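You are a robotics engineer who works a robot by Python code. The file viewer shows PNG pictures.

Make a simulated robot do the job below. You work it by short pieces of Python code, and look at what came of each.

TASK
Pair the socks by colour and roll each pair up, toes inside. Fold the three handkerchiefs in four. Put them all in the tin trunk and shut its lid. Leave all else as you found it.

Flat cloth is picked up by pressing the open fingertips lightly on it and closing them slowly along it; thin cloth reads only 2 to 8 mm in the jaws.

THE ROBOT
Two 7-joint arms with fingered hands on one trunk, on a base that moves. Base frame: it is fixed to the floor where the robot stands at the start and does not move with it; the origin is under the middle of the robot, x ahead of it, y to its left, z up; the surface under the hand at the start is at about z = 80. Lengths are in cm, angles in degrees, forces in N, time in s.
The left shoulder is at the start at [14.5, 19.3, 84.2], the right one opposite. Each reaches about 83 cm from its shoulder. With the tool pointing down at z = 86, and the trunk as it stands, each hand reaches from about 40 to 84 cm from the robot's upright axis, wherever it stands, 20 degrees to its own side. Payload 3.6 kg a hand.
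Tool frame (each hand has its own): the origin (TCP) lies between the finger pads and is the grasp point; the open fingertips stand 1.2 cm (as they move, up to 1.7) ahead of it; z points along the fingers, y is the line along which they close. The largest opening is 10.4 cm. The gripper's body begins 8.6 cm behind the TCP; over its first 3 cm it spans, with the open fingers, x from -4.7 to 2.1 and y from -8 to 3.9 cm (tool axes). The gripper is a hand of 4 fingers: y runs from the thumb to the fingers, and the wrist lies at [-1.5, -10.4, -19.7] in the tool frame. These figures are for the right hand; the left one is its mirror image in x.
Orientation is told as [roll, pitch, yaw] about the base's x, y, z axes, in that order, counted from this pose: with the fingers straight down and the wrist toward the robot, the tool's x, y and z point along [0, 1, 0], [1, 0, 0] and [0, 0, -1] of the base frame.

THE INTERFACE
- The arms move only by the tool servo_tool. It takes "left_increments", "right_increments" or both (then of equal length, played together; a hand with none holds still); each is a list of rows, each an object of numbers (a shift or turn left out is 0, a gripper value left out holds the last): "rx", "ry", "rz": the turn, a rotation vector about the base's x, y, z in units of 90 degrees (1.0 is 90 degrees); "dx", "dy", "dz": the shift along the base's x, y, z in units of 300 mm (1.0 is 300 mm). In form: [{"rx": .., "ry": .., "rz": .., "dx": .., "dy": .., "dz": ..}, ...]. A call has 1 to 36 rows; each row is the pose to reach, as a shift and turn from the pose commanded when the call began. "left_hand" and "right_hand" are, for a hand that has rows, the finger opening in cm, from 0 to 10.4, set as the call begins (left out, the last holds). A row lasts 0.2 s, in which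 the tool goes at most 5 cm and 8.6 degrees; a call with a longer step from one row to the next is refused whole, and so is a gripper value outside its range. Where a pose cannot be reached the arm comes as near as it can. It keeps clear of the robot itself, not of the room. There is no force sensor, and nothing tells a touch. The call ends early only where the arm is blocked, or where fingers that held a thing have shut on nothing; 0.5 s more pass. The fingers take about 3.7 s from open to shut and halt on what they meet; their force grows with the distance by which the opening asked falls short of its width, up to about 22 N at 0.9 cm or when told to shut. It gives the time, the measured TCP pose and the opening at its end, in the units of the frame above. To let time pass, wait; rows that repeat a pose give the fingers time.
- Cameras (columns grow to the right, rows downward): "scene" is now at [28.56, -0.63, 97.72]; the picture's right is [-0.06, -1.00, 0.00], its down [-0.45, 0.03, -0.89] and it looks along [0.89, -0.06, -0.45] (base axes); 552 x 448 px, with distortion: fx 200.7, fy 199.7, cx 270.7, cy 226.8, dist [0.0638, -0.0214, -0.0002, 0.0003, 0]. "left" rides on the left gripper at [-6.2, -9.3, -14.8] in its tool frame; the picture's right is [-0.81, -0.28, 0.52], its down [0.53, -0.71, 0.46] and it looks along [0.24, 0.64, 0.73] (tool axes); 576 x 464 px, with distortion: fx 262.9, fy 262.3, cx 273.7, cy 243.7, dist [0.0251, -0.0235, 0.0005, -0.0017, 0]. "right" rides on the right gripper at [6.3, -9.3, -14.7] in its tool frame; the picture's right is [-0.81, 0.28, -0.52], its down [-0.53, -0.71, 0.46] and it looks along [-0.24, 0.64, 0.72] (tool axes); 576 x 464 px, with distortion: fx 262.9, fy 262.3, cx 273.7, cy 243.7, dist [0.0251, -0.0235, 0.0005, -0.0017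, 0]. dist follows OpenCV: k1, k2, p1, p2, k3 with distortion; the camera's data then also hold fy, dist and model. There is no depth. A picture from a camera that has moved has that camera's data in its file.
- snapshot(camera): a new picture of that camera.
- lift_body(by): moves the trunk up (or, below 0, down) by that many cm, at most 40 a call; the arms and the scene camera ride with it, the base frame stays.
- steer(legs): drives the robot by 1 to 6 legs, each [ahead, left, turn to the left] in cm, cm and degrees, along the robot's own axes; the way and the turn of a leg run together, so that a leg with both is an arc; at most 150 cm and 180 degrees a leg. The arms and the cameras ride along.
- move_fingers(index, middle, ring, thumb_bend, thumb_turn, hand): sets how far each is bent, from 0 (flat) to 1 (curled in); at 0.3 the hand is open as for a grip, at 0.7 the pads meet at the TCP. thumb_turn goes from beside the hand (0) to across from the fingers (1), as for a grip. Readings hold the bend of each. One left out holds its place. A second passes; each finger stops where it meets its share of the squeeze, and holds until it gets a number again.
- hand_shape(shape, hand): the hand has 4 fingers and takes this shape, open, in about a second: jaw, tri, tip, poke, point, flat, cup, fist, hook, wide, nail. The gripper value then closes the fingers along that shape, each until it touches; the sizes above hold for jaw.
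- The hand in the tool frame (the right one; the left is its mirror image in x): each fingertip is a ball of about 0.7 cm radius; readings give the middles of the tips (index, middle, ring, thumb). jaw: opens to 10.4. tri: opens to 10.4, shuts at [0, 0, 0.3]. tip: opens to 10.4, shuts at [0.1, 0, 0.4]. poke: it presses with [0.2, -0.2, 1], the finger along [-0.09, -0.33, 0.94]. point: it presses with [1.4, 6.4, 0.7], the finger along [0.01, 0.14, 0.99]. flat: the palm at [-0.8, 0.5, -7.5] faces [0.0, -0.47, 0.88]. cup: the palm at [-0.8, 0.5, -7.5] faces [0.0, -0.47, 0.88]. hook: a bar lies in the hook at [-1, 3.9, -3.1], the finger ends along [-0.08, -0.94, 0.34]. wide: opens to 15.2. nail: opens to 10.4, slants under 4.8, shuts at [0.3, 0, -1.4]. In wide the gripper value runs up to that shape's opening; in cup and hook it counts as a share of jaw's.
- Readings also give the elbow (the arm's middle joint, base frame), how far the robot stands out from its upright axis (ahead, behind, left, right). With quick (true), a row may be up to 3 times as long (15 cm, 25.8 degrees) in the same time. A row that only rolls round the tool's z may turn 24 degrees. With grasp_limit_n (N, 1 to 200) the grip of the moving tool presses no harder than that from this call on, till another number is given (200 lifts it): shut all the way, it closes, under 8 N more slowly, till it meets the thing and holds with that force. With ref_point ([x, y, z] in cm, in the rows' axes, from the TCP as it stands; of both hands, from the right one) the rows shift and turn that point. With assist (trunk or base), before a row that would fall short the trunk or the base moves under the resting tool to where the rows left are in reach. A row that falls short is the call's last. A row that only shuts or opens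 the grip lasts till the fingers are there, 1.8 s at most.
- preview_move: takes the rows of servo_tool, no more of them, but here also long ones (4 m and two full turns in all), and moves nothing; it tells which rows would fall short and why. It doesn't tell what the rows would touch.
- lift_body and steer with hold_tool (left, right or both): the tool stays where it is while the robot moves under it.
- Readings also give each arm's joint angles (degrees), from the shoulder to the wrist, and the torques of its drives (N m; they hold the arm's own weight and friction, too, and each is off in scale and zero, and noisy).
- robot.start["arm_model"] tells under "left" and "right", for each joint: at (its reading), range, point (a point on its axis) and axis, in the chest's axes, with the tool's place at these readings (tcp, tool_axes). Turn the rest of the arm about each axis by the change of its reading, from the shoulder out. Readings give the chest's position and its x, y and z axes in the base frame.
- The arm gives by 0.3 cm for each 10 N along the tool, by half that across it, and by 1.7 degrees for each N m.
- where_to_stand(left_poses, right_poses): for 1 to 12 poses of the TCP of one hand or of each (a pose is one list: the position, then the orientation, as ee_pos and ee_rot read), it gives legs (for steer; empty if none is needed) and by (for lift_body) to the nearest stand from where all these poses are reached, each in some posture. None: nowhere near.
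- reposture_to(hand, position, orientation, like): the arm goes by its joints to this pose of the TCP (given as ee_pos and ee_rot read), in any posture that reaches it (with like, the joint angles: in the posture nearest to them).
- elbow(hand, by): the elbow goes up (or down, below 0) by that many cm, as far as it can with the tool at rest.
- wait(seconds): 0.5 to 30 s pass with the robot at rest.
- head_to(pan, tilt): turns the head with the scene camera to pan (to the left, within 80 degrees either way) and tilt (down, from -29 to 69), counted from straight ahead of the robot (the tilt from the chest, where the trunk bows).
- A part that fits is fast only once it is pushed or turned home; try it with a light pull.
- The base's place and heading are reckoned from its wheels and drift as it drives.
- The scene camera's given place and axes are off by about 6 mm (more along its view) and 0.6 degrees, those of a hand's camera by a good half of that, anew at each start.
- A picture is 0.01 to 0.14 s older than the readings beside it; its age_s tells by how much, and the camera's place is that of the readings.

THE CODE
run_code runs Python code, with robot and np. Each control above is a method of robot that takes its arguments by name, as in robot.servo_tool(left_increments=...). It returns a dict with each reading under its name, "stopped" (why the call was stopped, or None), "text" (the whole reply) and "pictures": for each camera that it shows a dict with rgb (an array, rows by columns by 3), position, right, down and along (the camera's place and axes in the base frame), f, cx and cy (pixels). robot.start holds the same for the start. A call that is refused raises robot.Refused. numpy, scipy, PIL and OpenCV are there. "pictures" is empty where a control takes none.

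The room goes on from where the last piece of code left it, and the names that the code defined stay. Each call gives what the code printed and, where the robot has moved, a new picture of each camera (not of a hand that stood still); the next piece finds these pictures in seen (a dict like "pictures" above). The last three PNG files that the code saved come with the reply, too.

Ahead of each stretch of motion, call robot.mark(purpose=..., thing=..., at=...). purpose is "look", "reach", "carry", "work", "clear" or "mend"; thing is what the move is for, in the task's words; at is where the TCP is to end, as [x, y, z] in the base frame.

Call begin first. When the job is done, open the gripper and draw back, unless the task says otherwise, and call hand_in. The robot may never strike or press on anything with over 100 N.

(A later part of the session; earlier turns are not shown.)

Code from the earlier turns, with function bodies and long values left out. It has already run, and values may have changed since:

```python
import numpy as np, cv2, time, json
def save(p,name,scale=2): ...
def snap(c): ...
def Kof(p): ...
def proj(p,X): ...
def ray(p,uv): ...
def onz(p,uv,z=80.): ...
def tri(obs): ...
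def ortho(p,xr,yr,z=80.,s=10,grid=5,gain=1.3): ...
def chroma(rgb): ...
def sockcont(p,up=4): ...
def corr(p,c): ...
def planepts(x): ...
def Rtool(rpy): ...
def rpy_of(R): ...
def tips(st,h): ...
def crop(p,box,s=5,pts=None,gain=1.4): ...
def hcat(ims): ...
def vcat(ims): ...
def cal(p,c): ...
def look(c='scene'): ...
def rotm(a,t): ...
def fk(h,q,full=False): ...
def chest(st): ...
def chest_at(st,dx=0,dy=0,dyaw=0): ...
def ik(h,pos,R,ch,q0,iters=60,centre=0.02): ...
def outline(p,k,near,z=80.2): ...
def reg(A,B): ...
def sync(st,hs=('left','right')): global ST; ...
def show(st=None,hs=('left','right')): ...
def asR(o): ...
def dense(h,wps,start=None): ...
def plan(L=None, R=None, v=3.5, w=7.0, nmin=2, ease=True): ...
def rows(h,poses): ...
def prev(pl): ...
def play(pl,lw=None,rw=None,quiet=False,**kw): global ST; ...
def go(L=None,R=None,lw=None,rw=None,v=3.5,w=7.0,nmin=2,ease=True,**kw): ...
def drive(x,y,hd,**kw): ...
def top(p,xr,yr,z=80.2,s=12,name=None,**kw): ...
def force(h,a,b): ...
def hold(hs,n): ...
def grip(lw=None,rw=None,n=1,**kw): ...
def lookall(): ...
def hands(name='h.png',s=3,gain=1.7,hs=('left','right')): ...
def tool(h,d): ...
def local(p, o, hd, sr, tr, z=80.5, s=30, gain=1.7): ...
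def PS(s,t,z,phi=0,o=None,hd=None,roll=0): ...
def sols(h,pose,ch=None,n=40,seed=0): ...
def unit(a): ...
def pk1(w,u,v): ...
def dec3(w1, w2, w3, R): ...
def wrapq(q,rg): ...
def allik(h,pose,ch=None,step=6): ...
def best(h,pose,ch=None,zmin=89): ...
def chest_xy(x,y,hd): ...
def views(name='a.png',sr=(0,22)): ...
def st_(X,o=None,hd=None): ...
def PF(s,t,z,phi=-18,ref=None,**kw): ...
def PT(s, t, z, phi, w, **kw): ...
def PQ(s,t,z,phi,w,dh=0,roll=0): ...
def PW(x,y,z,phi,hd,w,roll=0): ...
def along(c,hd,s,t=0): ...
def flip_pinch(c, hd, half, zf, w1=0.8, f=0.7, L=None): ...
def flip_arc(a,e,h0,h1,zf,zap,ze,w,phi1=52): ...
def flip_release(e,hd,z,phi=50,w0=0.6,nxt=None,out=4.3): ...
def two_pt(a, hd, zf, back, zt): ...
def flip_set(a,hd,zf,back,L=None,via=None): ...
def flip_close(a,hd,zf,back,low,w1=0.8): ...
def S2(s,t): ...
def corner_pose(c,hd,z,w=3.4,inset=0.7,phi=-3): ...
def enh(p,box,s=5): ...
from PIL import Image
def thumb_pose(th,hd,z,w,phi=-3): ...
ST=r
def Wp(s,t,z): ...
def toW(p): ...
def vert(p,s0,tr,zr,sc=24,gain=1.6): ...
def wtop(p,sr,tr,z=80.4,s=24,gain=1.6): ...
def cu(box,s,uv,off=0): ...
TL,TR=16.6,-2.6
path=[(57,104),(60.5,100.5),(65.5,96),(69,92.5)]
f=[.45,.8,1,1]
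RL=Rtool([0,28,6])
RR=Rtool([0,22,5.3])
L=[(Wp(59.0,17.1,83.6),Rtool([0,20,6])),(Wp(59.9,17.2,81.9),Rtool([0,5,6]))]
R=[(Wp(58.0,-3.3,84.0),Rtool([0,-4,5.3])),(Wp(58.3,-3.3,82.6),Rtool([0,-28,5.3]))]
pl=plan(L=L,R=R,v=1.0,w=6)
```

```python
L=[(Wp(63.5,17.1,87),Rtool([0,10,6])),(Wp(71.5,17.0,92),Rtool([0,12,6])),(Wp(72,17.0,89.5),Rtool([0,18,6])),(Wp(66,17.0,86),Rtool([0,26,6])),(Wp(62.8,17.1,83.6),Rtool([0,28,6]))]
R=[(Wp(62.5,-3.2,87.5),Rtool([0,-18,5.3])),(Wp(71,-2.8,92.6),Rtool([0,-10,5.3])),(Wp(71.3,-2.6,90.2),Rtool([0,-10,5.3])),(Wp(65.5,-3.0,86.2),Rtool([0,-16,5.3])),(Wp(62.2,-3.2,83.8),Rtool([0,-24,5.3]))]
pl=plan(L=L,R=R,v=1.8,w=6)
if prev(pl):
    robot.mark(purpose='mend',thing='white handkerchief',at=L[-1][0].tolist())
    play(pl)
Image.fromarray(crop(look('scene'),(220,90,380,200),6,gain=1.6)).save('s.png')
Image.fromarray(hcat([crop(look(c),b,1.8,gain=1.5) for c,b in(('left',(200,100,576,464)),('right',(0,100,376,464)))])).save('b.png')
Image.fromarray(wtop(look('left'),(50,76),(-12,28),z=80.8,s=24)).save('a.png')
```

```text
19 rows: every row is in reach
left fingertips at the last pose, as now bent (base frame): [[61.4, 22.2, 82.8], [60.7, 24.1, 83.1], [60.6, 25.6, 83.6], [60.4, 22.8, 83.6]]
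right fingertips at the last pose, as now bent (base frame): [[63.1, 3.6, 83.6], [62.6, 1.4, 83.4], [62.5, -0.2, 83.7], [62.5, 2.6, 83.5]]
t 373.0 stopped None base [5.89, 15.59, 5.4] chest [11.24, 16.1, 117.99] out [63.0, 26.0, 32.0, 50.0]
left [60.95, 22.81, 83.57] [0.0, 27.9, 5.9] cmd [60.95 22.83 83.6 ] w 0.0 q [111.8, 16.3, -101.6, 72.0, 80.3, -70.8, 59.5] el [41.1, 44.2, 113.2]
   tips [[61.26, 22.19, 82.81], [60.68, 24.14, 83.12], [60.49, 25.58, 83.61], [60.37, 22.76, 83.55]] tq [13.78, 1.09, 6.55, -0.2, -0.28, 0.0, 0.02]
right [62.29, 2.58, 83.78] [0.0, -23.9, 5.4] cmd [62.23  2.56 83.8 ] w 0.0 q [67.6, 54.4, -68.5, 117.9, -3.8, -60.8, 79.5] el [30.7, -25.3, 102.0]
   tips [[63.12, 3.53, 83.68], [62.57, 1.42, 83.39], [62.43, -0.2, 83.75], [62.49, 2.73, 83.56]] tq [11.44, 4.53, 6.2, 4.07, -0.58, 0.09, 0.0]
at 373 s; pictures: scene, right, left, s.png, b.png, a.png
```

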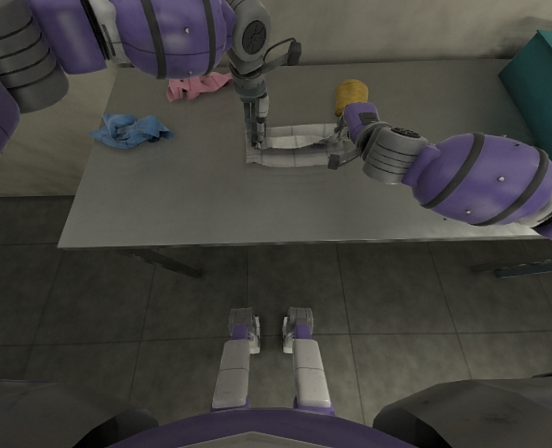

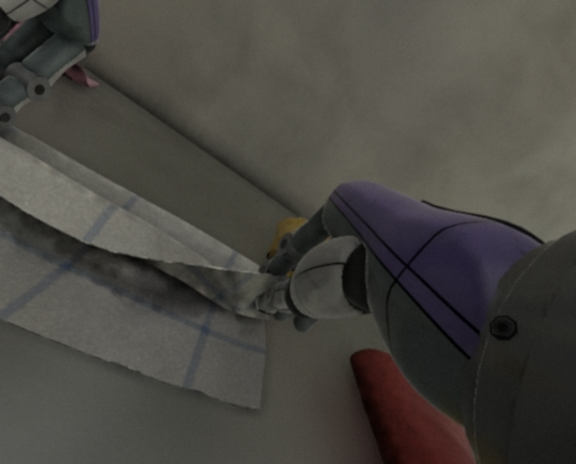

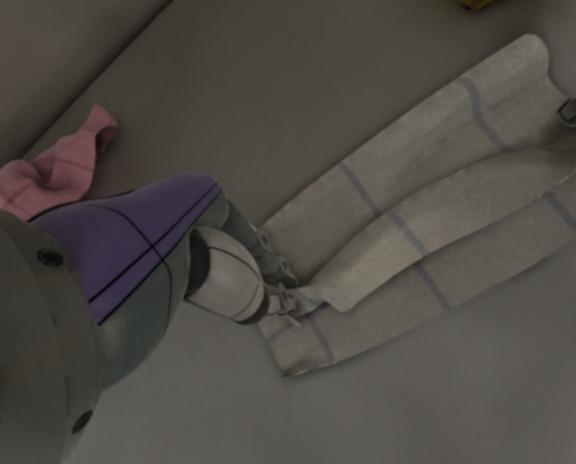

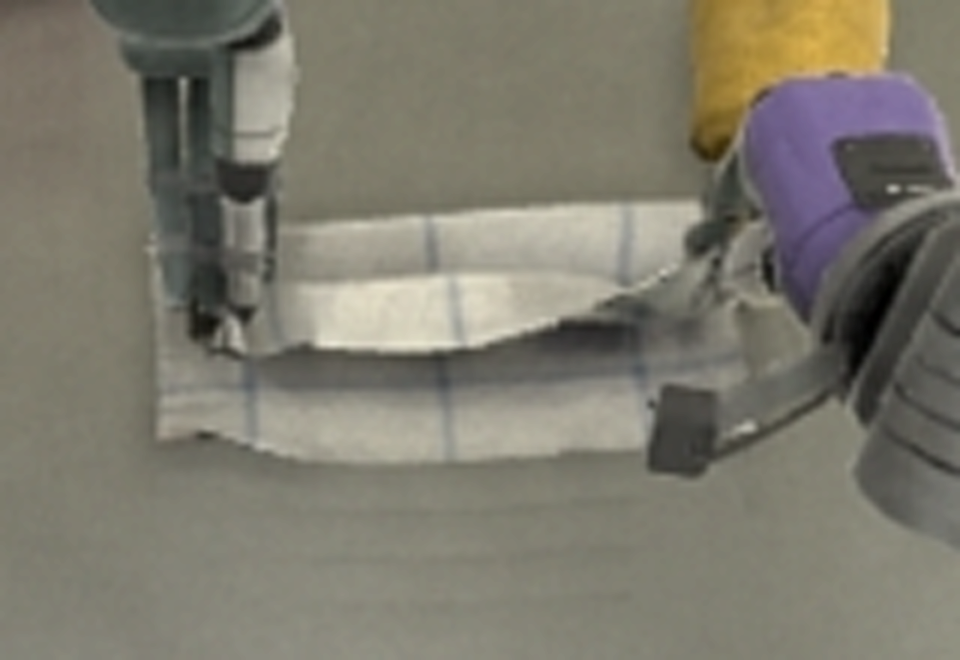

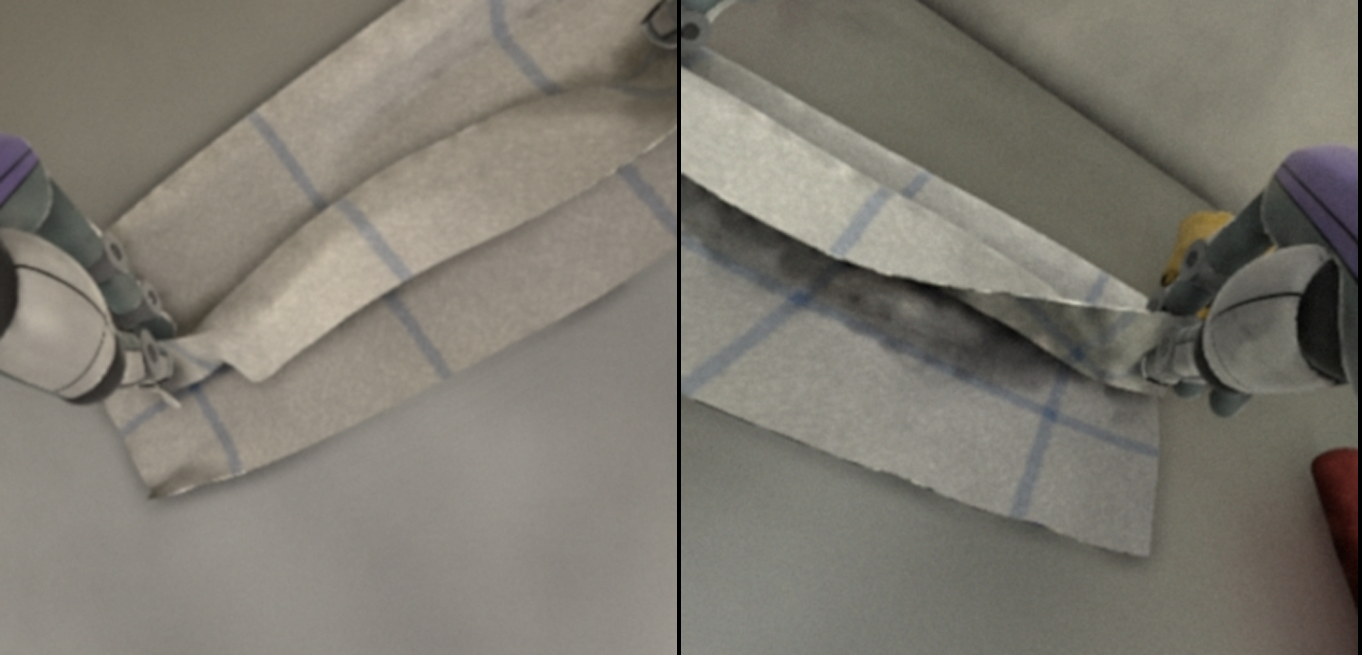

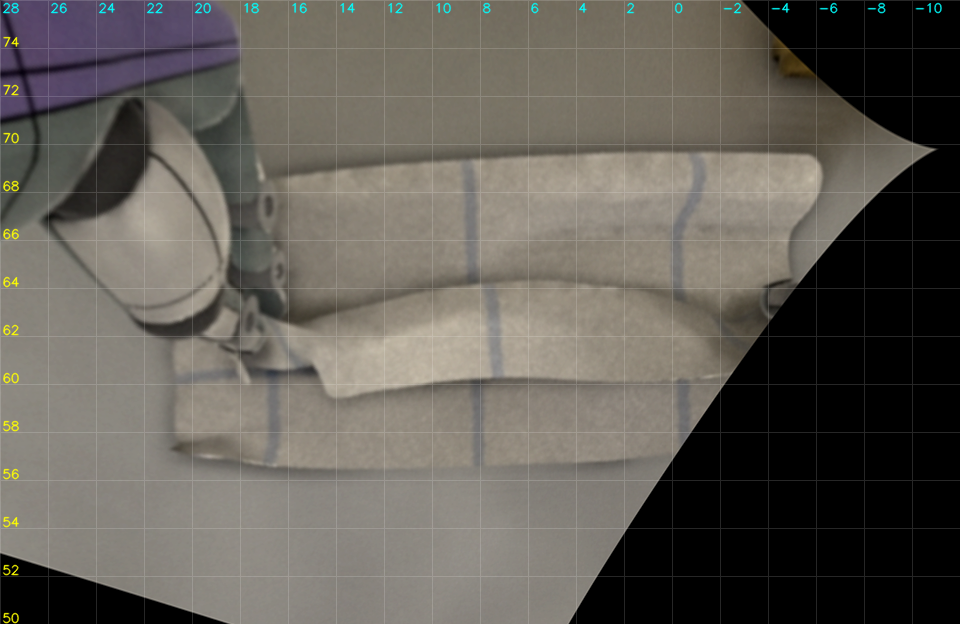

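```python
L=[(Wp(61.3,17.4,82.6),Rtool([0,20,6])),(Wp(60.4,17.6,81.6),Rtool([0,2,6]))]
R=[(Wp(60.6,-3.2,83.0),Rtool([0,-27,5.3])),(Wp(59.6,-3.2,82.5),Rtool([0,-30,5.3]))]
robot.mark(purpose='work',thing='white handkerchief',at=L[-1][0].tolist())
go(L=L,R=R,v=1.0,w=6)
ims=[crop(look(c),b,1.8,gain=1.5) for c,b in(('left',(200,200,576,464)),('right',(0,200,376,464)))]
robot.mark(purpose='clear',thing='white handkerchief',at=Wp(58.4,17.6,81.6).tolist())
go(L=[(Wp(58.4,17.6,81.55),None)],R=[(Wp(58.4,-3.2,82.9),None)],lw=4.0,rw=2.2,nmin=8,ease=False,grasp_limit_n=200)
ims2=[crop(look(c),b,1.8,gain=1.5) for c,b in(('left',(200,200,576,464)),('right',(0,200,376,464)))]
Image.fromarray(vcat([hcat(ims),hcat(ims2)])).save('b.png')
```

```text
t 374.7 stopped None base [5.89, 15.59, 5.4] chest [11.21, 16.11, 118.0] out [58.0, 26.0, 37.0, 50.0]
left [58.6, 23.04, 81.81] [-0.3, 2.1, 5.8] cmd [58.52 23.1  81.6 ] w 0.0 q [111.6, 24.9, -110.5, 102.4, 41.1, -67.6, 95.8] el [39.3, 48.7, 112.8]
   tips [[59.21, 22.45, 81.23], [58.54, 24.39, 81.34], [58.15, 25.81, 81.76], [58.0, 22.92, 81.56]] tq [10.38, 0.58, 5.21, 0.35, -0.17, -0.03, 0.03]
right [59.75, 2.31, 82.48] [-0.1, -30.0, 5.4] cmd [59.64  2.32 82.5 ] w 0.0 q [59.5, 55.7, -68.7, 120.6, -19.8, -60.8, 87.4] el [28.2, -26.0, 100.7]
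   tips [[60.59, 3.26, 82.48], [60.07, 1.15, 82.11], [59.89, -0.47, 82.44], [60.01, 2.33, 82.24]] tq [9.28, 4.79, 5.63, 4.69, -0.8, -0.04, 0.09]
t 376.6 stopped None base [5.89, 15.59, 5.4] chest [11.23, 16.1, 118.0] out [58.0, 26.0, 37.0, 51.0]
left [56.54, 22.92, 81.56] [0.0, 2.0, 5.9] cmd [56.52 22.92 81.55] w 4.07 q [110.8, 25.8, -110.6, 106.8, 39.0, -70.7, 98.5] el [39.0, 49.2, 112.4]
   tips [[59.29, 22.58, 81.11], [59.08, 24.2, 81.08], [59.07, 25.88, 81.47], [53.72, 22.58, 81.38]] tq [11.72, 1.13, 6.55, 0.1, -0.91, -0.16, 0.04]
right [58.58, 2.22, 82.9] [-0.1, -30.0, 5.4] cmd [58.45  2.21 82.9 ] w 2.32 q [58.3, 56.9, -68.5, 123.3, -20.4, -62.2, 87.6] el [27.6, -26.5, 100.9]
   tips [[60.21, 2.98, 83.49], [60.36, 1.32, 83.42], [60.51, -0.34, 83.79], [57.13, 2.09, 81.66]] tq [9.11, 4.99, 5.36, 4.04, -0.73, 0.01, 0.04]
at 377 s; pictures: scene, right, left, b.png
```

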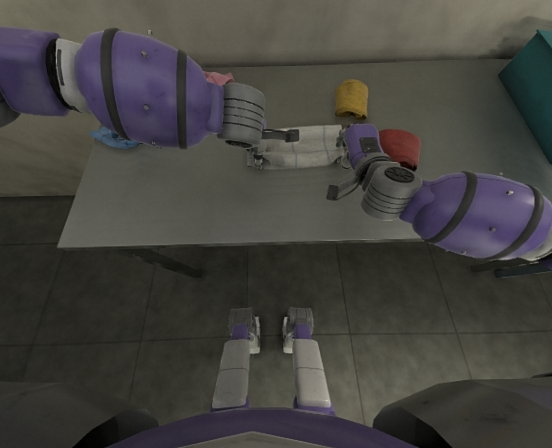

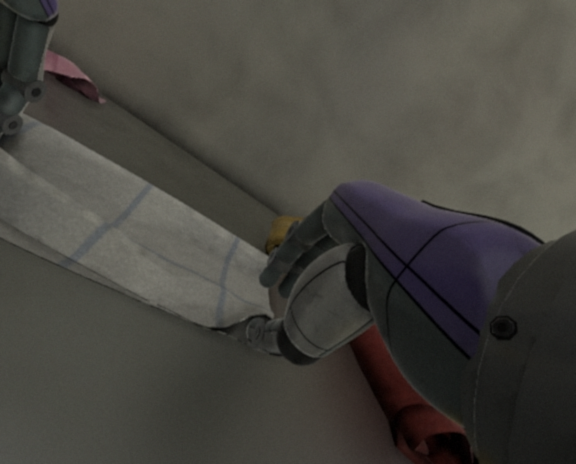

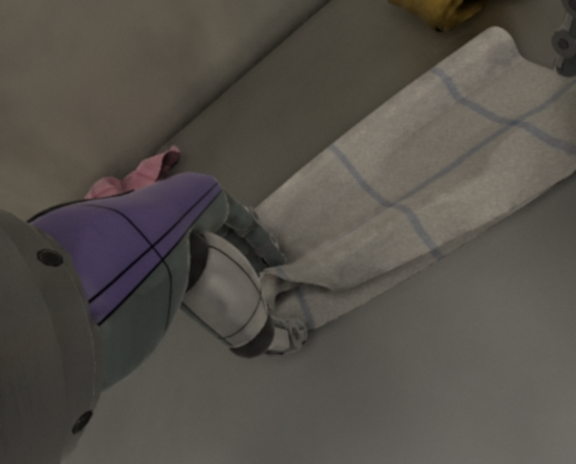

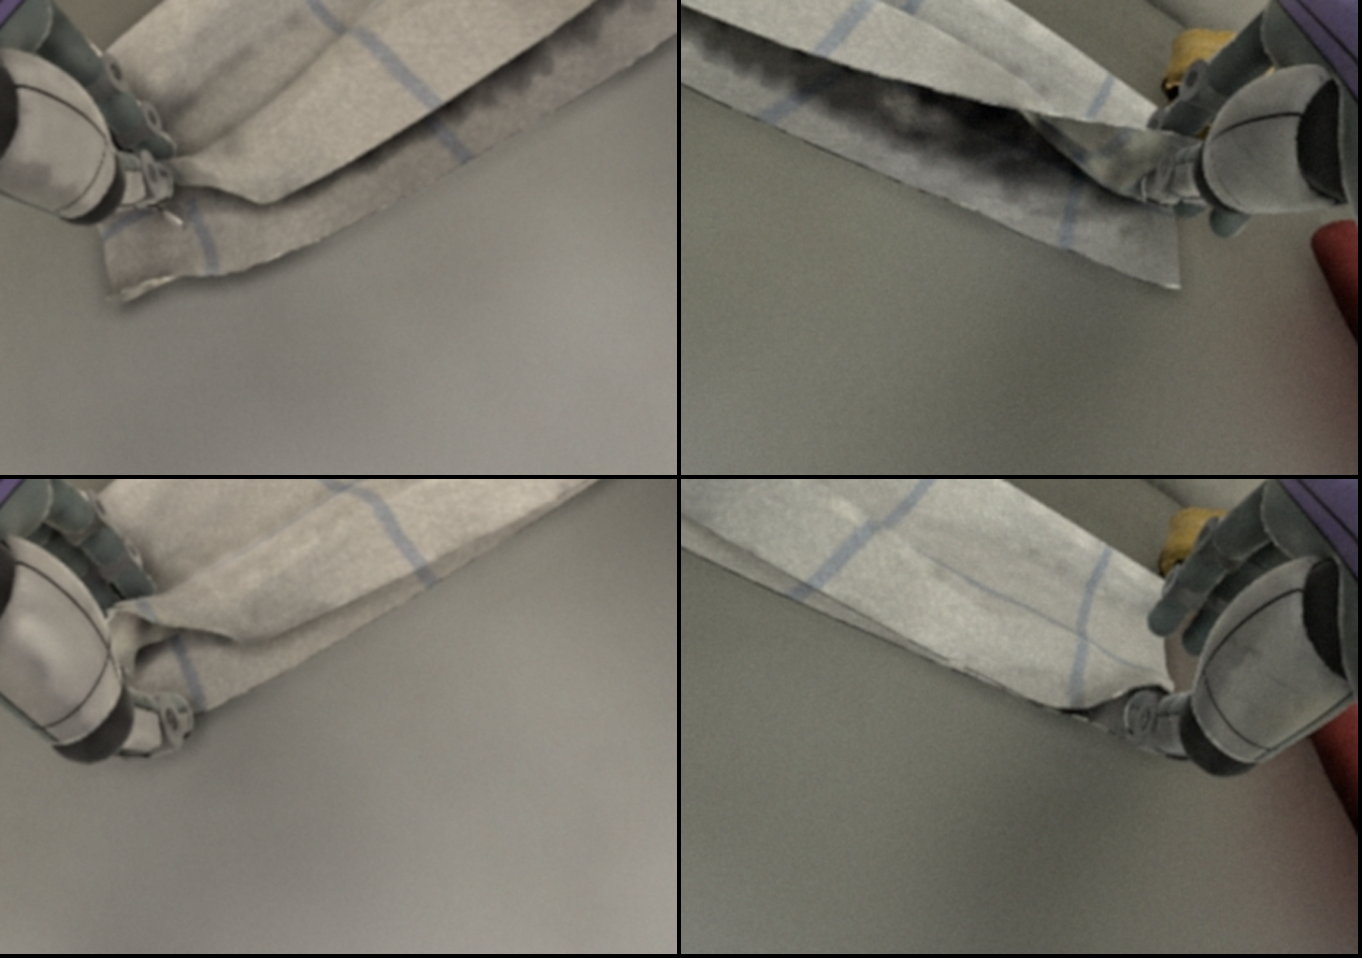

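```python
L=[(Wp(58.4,17.6,83.5),None),(Wp(58,19,89),Rtool([0,0,-20]))]
R=[(Wp(56.6,-3.3,83.2),None),(Wp(55,-4,89),Rtool([0,-12,25]))]
robot.mark(purpose='clear',thing='white handkerchief',at=R[-1][0].tolist())
go(L=L,R=R,v=1.8,w=6)
Image.fromarray(hcat([wtop(look('scene'),(52,74),(-9,25),z=80.7,s=20),wtop(look('left'),(52,74),(-9,25),z=80.7,s=20)])).save('a.png')
Image.fromarray(hcat([crop(look(c),b,1.8,gain=1.5) for c,b in(('left',(200,100,576,464)),('right',(0,100,376,464)))])).save('b.png')
```

```text
t 379.0 stopped None base [5.89, 15.59, 5.4] chest [11.25, 16.1, 117.96] out [57.0, 26.0, 43.0, 55.0]
left [56.01, 24.3, 88.97] [0.2, 0.1, -19.8] cmd [56.   24.28 89.  ] w 4.07 q [122.0, 37.3, -110.8, 115.6, 48.2, -54.3, 70.7] el [36.1, 54.5, 117.8]
   tips [[58.35, 22.8, 88.6], [58.86, 24.35, 88.58], [59.57, 25.87, 88.98], [53.33, 25.21, 88.69]] tq [11.2, 0.05, 7.23, -0.21, -0.64, 0.13, 0.07]
right [55.2, 1.06, 88.99] [0.0, -12.0, 24.8] cmd [55.13  1.1  89.  ] w 2.32 q [80.5, 71.8, -72.1, 130.9, 31.1, -49.1, 55.5] el [27.7, -30.6, 110.2]
   tips [[56.57, 2.36, 89.03], [57.25, 0.84, 88.96], [58.05, -0.63, 89.32], [53.59, 0.33, 88.26]] tq [9.0, 4.1, 6.37, 2.12, -0.36, 0.48, 0.06]
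at 379 s; pictures: scene, right, left, a.png, b.png
```

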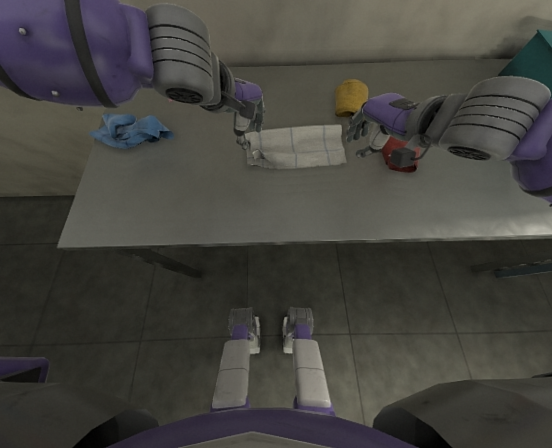

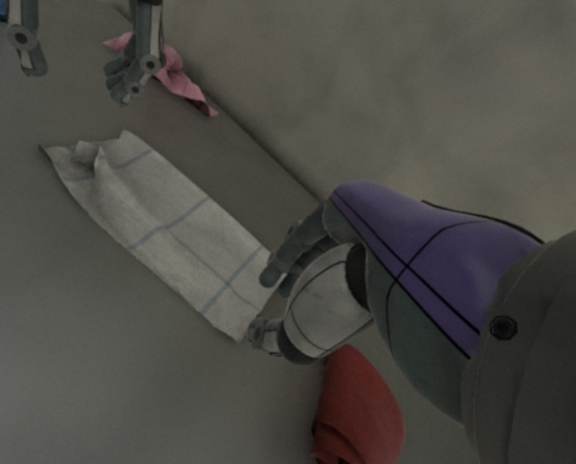

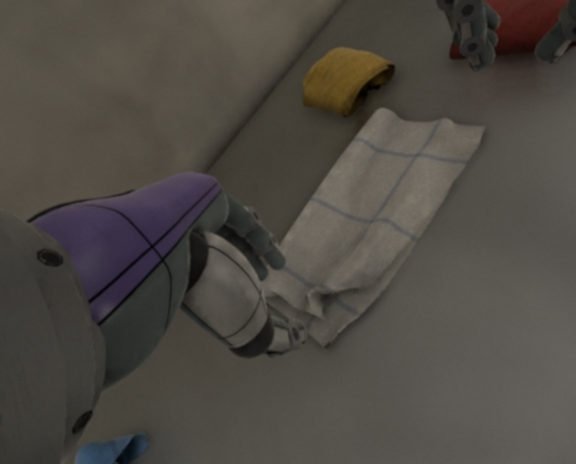

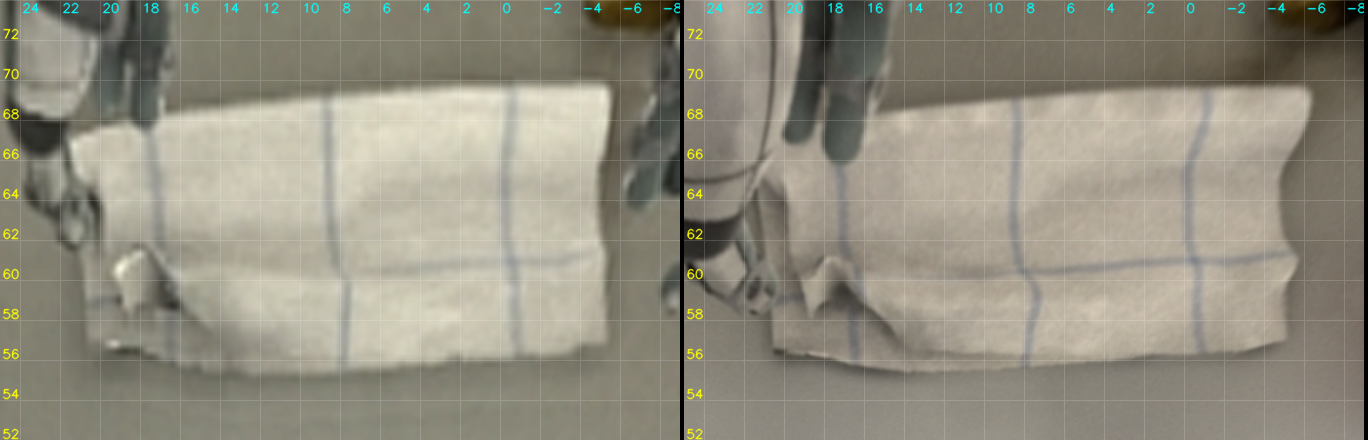

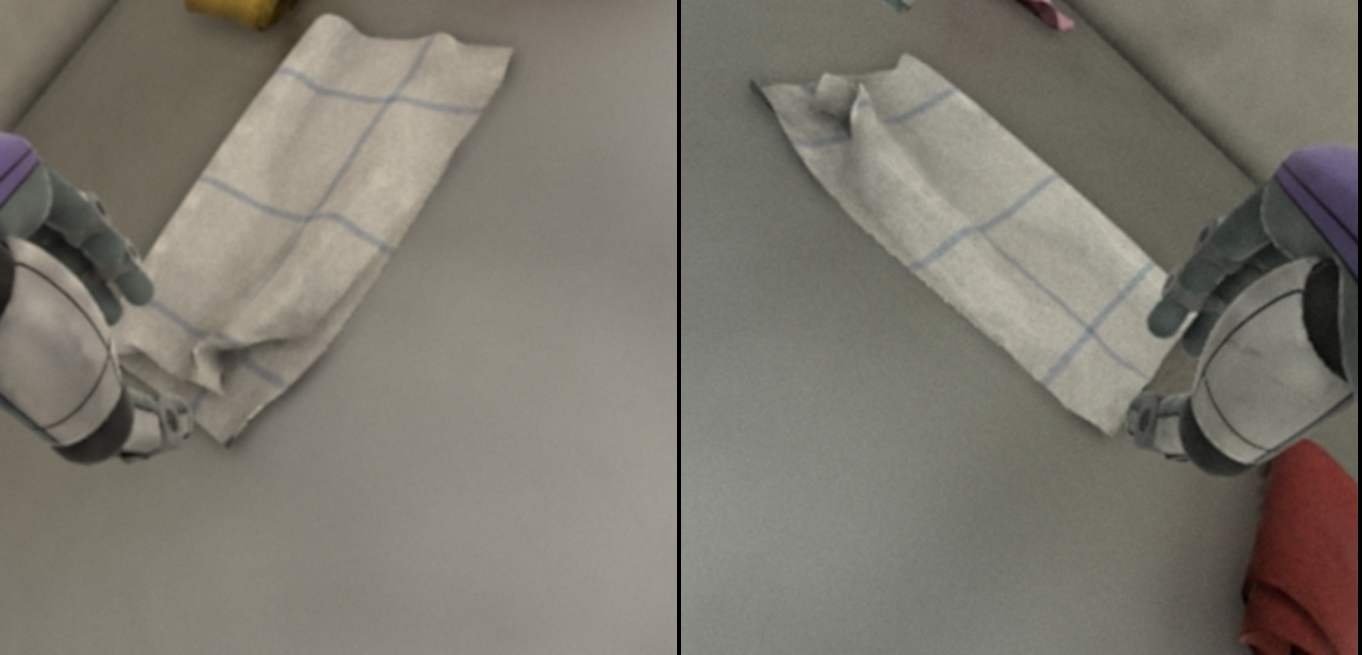

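```python
def Wxy(s,t): return Wp(s,t,0)[:2]
def finger_pose(fc,hd,z,w,phi=0): return (np.array([*along(fc,hd,-(w/2+.72)),z]),Rtool([0,phi,hd]))
HD=-38;fc=Wxy(62.3,14.6)
P0=finger_pose(fc,HD,84.5,1.3,2);P1=finger_pose(fc,HD,81.45,1.3,2);P2=finger_pose(fc,HD,81.45,7.5,0.8)
robot.mark(purpose='work',thing='white handkerchief',at=P2[0].tolist())
go(L=[P0,P1],lw=1.3,v=1.2,quiet=True)
ims=[crop(look('left'),(180,200,400,420),3,gain=1.6)]
go(L=[P2],lw=7.5,nmin=12,ease=False)
ims.append(crop(look('left'),(180,200,400,420),3,gain=1.6))
Image.fromarray(hcat(ims)).save('h.png')
Image.fromarray(crop(look('right'),(0,80,300,380),3,gain=1.6)).save('b.png')
```

```text
t 384.2 stopped None base [5.89, 15.59, 5.4] chest [11.24, 16.1, 117.96] out [59.0, 26.0, 42.0, 55.0]
left [57.22, 23.03, 81.42] [-0.2, 1.0, -37.9] cmd [57.16 23.04 81.45] w 7.52 q [115.2, 33.2, -115.9, 102.1, 52.3, -34.6, 48.1] el [37.2, 52.8, 114.4]
   tips [[60.26, 19.8, 81.08], [61.42, 21.14, 80.95], [62.35, 22.43, 81.25], [53.64, 25.8, 81.22]] tq [11.76, 0.6, 6.87, 0.4, -0.34, 0.27, -0.01]
at 384 s; pictures: scene, left, h.png, b.png
```

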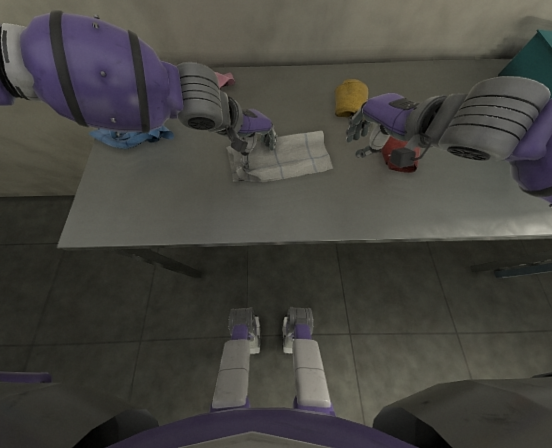

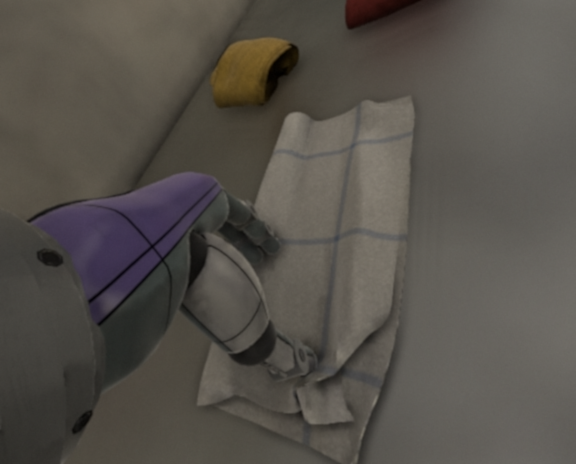

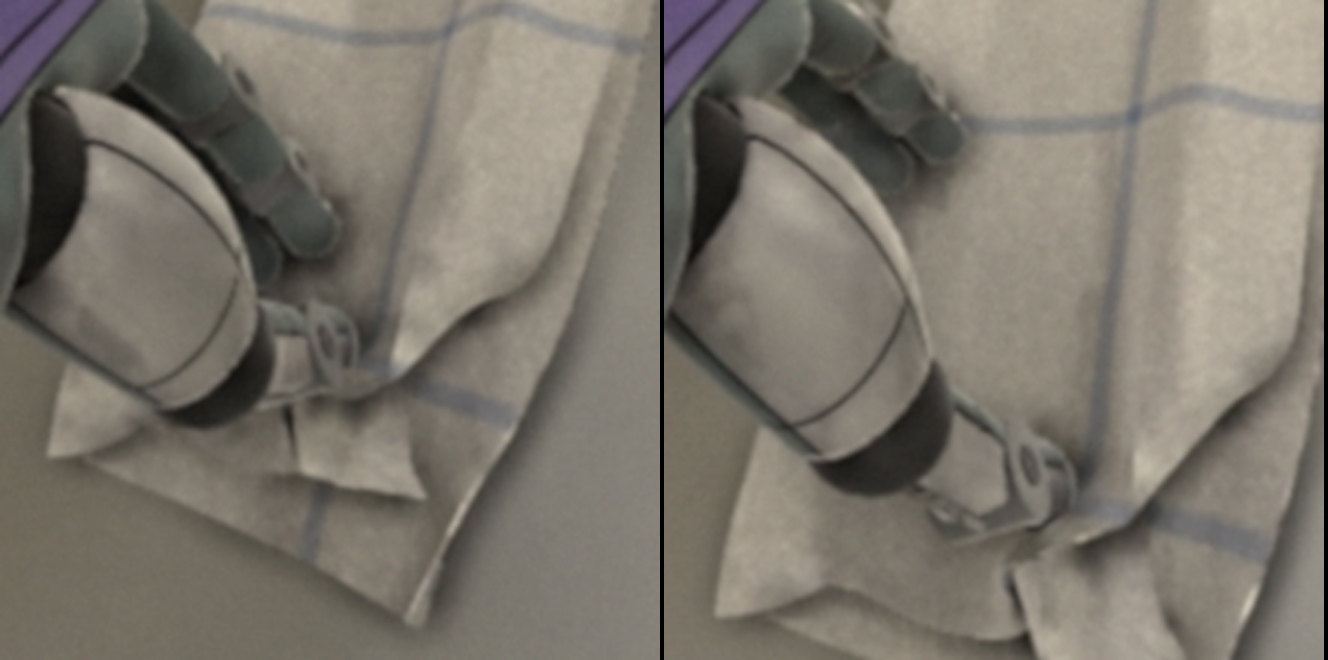

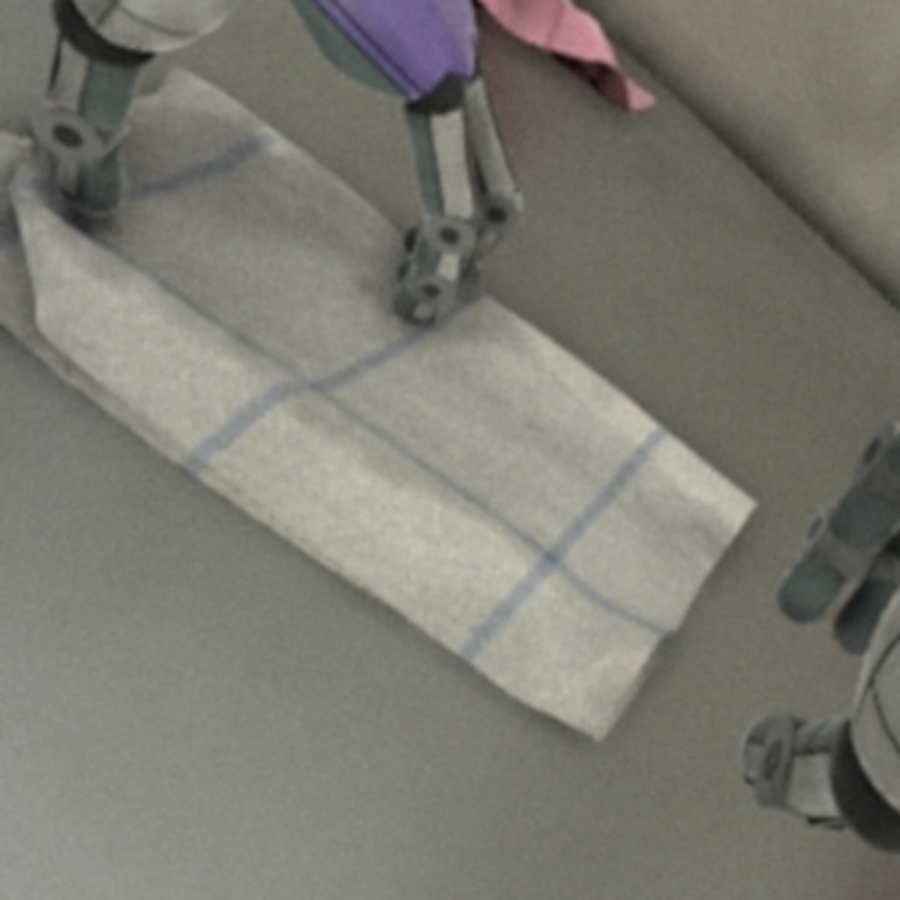

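```python
Image.fromarray(hcat([wtop(look('scene'),(48,70),(-5,29),z=80.5,s=20),wtop(look('left'),(48,70),(-5,29),z=80.5,s=20)])).save('a.png')
print(toW(tips(ST,'left')).round(1))
pl_=look('left');ps=look('scene')
Image.fromarray(hcat([crop(pl_,(240,320,400,464),4,gain=1.6),crop(ps,(220,150,280,200),11,gain=1.6)])).save('b.png')
```

```text
[[61.8 14.1 81.1]
 [63.1 15.4 80.9]
 [64.2 16.6 81.3]
 [55.8 20.7 81.2]]
at 384 s; pictures: a.png, b.png
```

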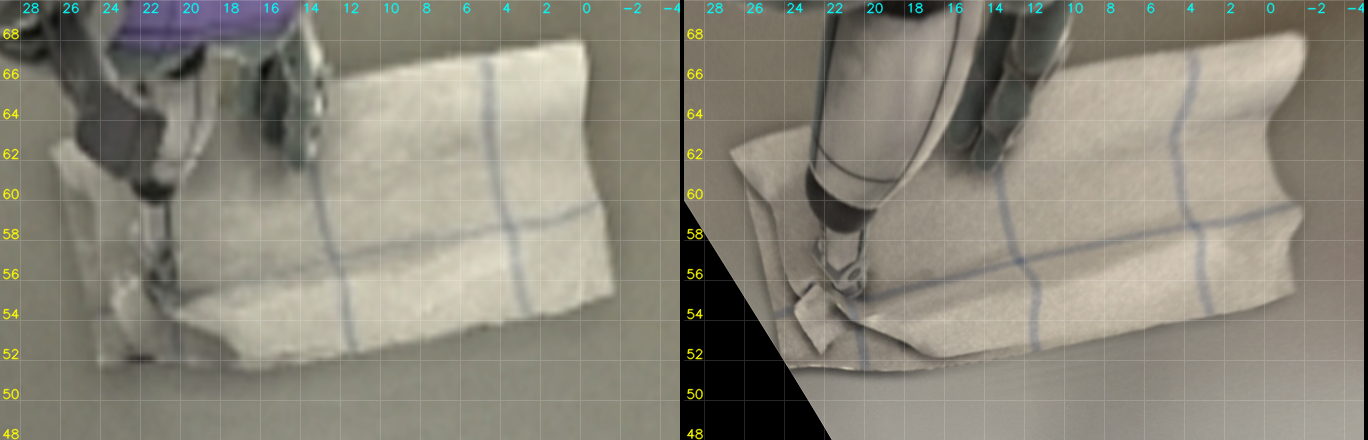

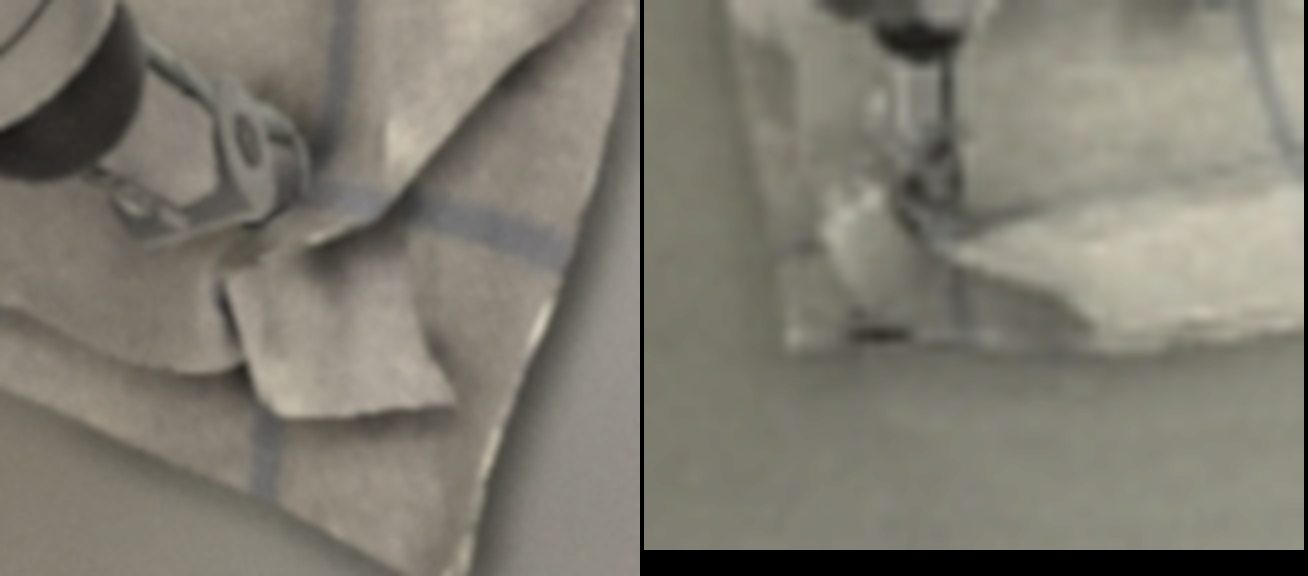

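```python
c=Wp(58.3,12.35,0);Rg=Rtool([0,0.3,105.3])
L=[(Wp(59,18.5,84.5),None),(Wp(58,27,90),Rtool([0,0,-35])),(Wp(57,36,94),Rtool([0,0,-30]))]
R=[(Wp(55.5,-2,89),Rtool([0,-9,45])),(Wp(57.5,7,87),Rtool([0,-3,85])),(c+[0,0,83.6],Rg)]
pl=plan(L=L,R=R,v=3,w=7)
if prev(pl):
    robot.mark(purpose='reach',thing='white handkerchief',at=(c+[0,0,81]).tolist())
    play(pl,rw=7.5)
Image.fromarray(hcat([wtop(look('scene'),(48,72),(-5,29),z=80.5,s=20),wtop(look('right'),(48,72),(-5,29),z=80.5,s=20)])).save('a.png')
print(toW(tips(ST,'right')).round(1))
```

```text
15 rows: every row is in reach
left fingertips at the last pose, as now bent (base frame): [[57.0, 38.3, 93.6], [57.9, 39.8, 93.6], [58.7, 41.3, 93.9], [49.6, 43.4, 93.7]]
right fingertips at the last pose, as now bent (base frame): [[55.9, 19.3, 83.2], [57.6, 19.7, 83.2], [59.2, 20.3, 83.6], [57.5, 15.9, 83.3]]
t 387.7 stopped None base [5.89, 15.59, 5.4] chest [11.24, 16.1, 118.01] out [60.0, 26.0, 54.0, 40.0]
left [53.41, 41.15, 93.96] [0.2, 0.1, -30.0] cmd [53.43 41.11 94.  ] w 7.53 q [137.8, 67.5, -120.2, 117.6, 79.3, -40.5, 19.3] el [22.6, 64.5, 120.5]
   tips [[56.87, 38.37, 93.68], [57.83, 39.86, 93.57], [58.63, 41.23, 93.88], [49.49, 43.4, 93.69]] tq [8.36, -2.54, 7.01, -0.45, -0.22, 0.39, 0.03]
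right [56.99, 17.68, 83.6] [-0.1, 0.4, 105.4] cmd [56.91 17.68 83.6 ] w 7.43 q [95.9, 30.2, -80.6, 80.5, 102.5, -63.3, -59.4] el [42.4, -13.6, 106.9]
   tips [[55.29, 21.89, 83.13], [56.86, 22.32, 83.11], [58.5, 22.81, 83.58], [58.11, 13.36, 83.33]] tq [16.49, 0.33, 6.86, 2.2, 0.45, 0.37, -0.01]
[[57.1 16.7 83.1]
 [58.7 17.  83.1]
 [60.4 17.3 83.6]
 [59.1  7.9 83.3]]
at 388 s; pictures: scene, right, left, a.png
```

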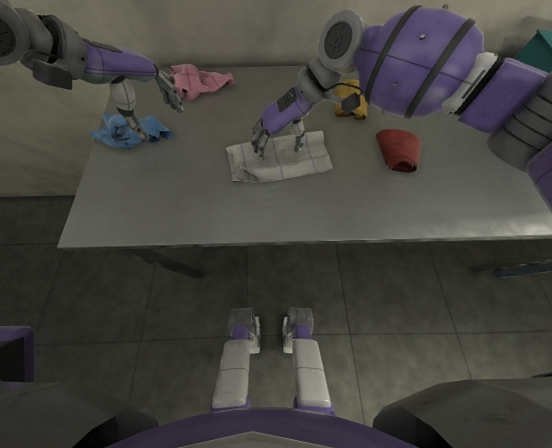

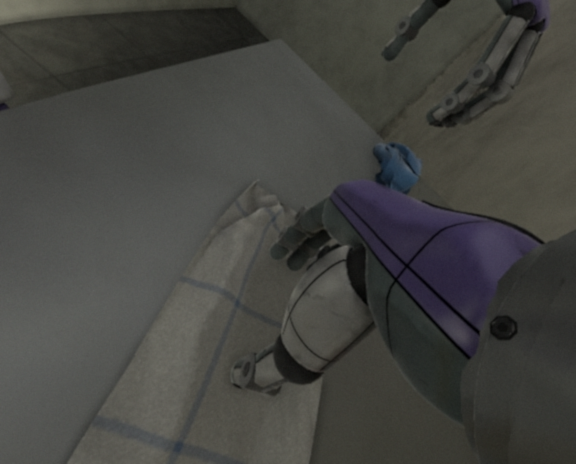

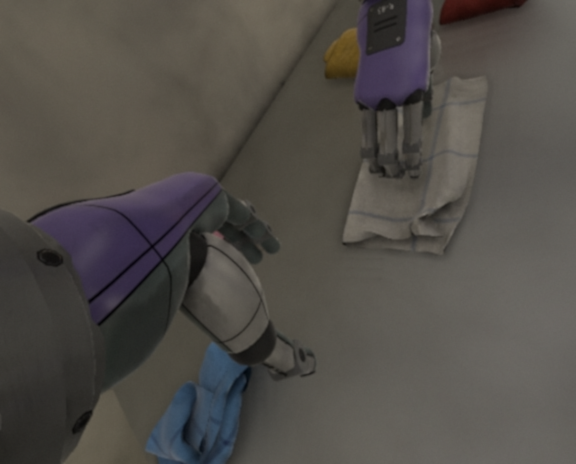

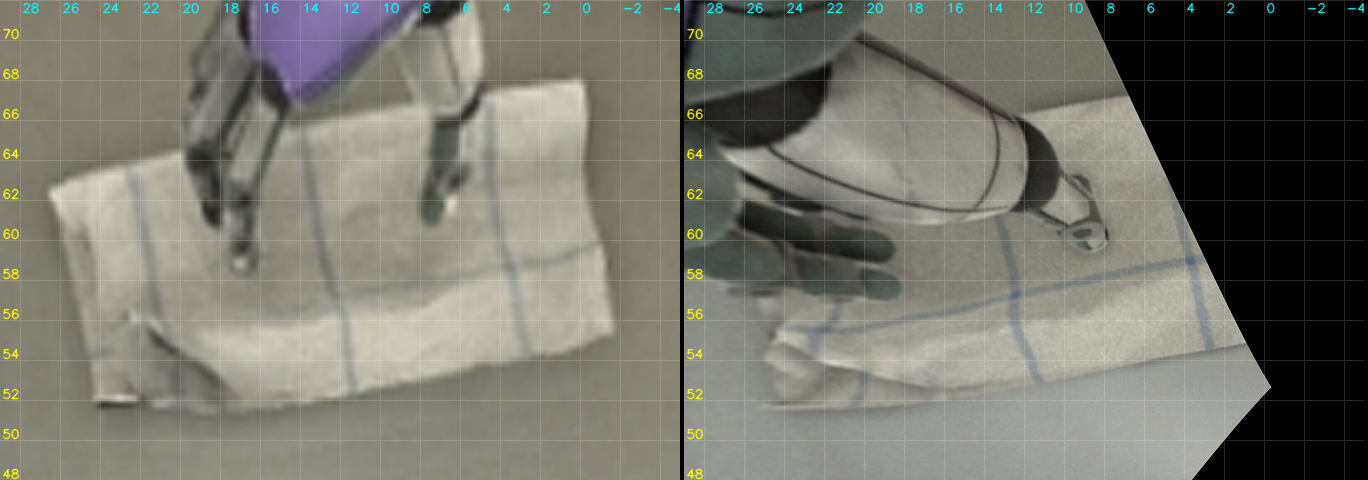

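```python
Rg=Rtool([0,-0.6,105.3])
go(R=[(c+[0,0,80.95],Rg)],v=1.0,nmin=3)
grip(rw=0,n=14,grasp_limit_n=7)
Image.fromarray(hcat([crop(look('scene'),(220,110,350,200),5,gain=1.6),crop(look('left'),(320,90,520,270),2.5,gain=1.6)])).save('a.png')
Image.fromarray(crop(look('right'),(100,160,400,460),3,gain=1.6)).save('b.png')
```

```text
t 388.8 stopped None base [5.89, 15.59, 5.4] chest [11.2, 16.09, 118.02] out [60.0, 26.0, 54.0, 39.0]
right [57.03, 17.73, 81.17] [0.1, -0.8, 105.3] cmd [56.91 17.68 80.95] w 7.43 q [92.9, 29.1, -80.0, 77.2, 102.8, -62.1, -63.1] el [42.0, -13.2, 105.4]
   tips [[55.34, 21.95, 80.79], [56.95, 22.21, 80.79], [58.55, 22.85, 81.24], [58.14, 13.41, 80.81]] tq [14.9, 0.03, 5.33, 1.69, 0.23, 0.31, -0.08]
t 395.2 stopped None base [5.89, 15.59, 5.4] chest [11.19, 16.09, 118.01] out [60.0, 26.0, 54.0, 39.0]
right [57.01, 17.71, 81.26] [0.0, -0.7, 105.3] cmd [56.91 17.68 80.95] w 0.0 q [93.0, 29.3, -80.0, 77.5, 102.7, -62.1, -62.9] el [42.0, -13.2, 105.4]
   tips [[56.38, 17.75, 80.9], [58.03, 18.23, 80.86], [59.72, 18.4, 81.27], [57.29, 16.5, 80.91]] tq [13.66, 0.24, 4.13, 1.61, 0.03, 0.12, -0.08]
at 395 s; pictures: scene, right, a.png, b.png
```

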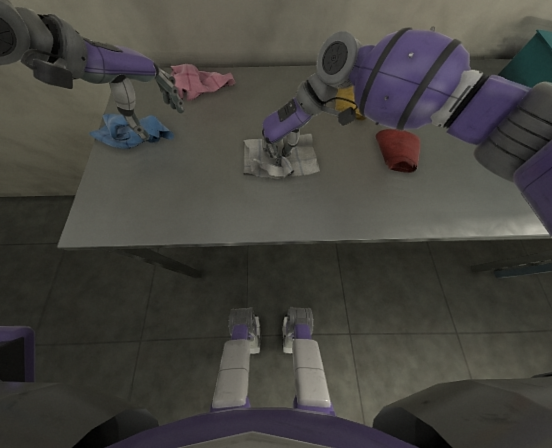

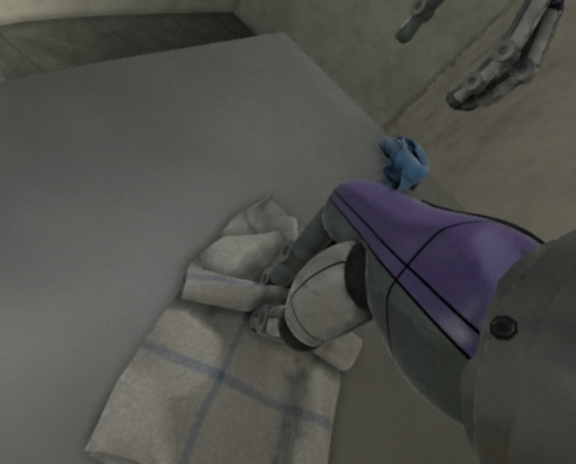

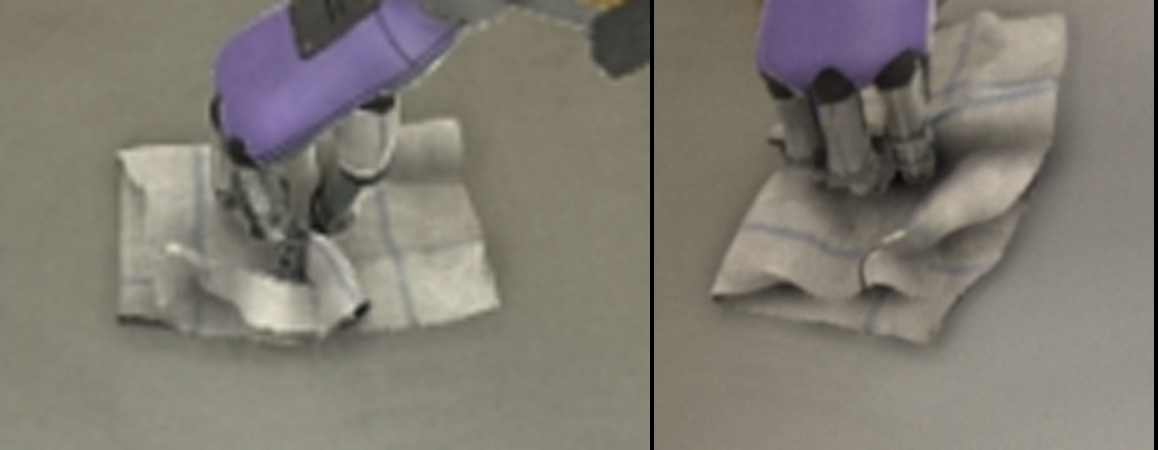

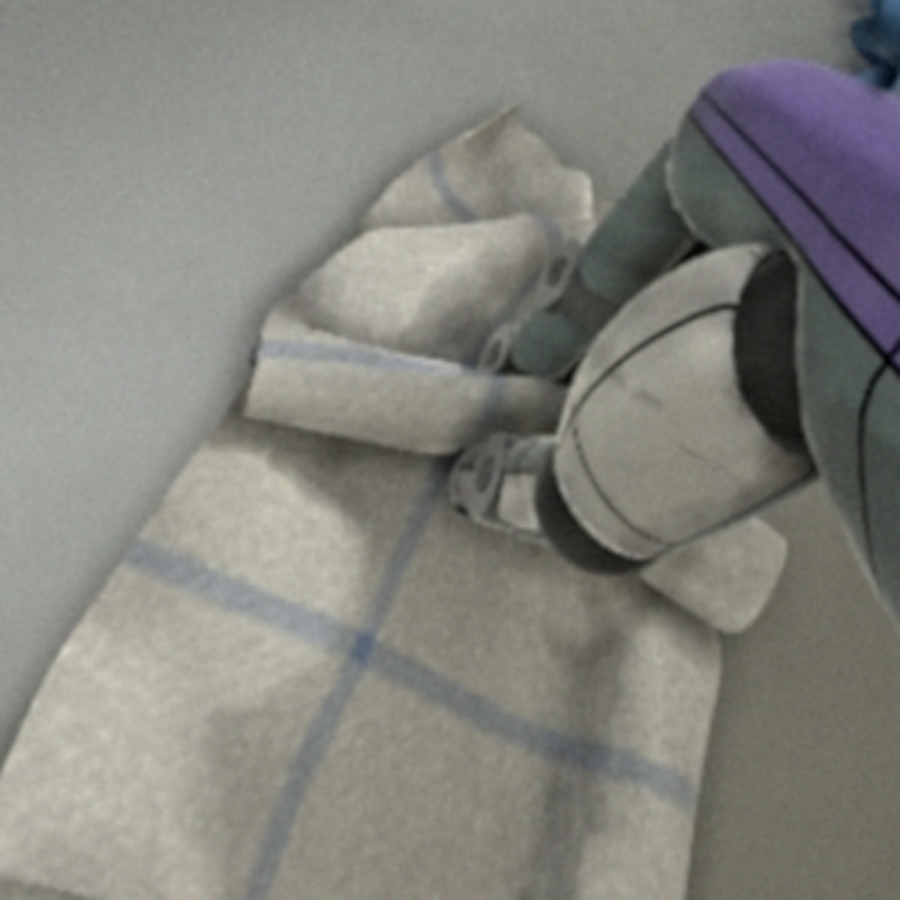

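```python
robot.mark(purpose='work',thing='white handkerchief',at=Wp(47,8,92.5).tolist())
R=[(c+[0,0,86],None),(Wp(55.5,11.5,92),Rtool([0,-3,101])),(Wp(46.5,8,92.8),Rtool([0,-6,95.3]))]
go(R=R,v=2.0)
Image.fromarray(hcat([crop(look('scene'),(240,120,370,240),5,gain=1.6),crop(look('left'),(376,40,576,240),3,gain=1.6)])).save('a.png')
Image.fromarray(crop(look('right'),(100,160,400,460),3,gain=1.6)).save('b.png')
```

```text
t 398.1 stopped None base [5.89, 15.59, 5.4] chest [11.21, 16.07, 118.0] out [57.0, 26.0, 54.0, 51.0]
right [45.65, 12.22, 92.81] [-0.1, -6.2, 95.5] cmd [45.56 12.26 92.8 ] w 0.0 q [96.9, 57.2, -76.6, 122.2, 100.4, -54.4, -33.6] el [35.2, -25.8, 110.8]
   tips [[45.03, 12.4, 92.47], [46.74, 12.6, 92.44], [48.44, 12.44, 92.82], [45.82, 11.07, 92.46]] tq [11.65, 1.29, 6.7, 1.07, 0.44, 0.64, -0.01]
at 399 s; pictures: scene, right, a.png, b.png
```

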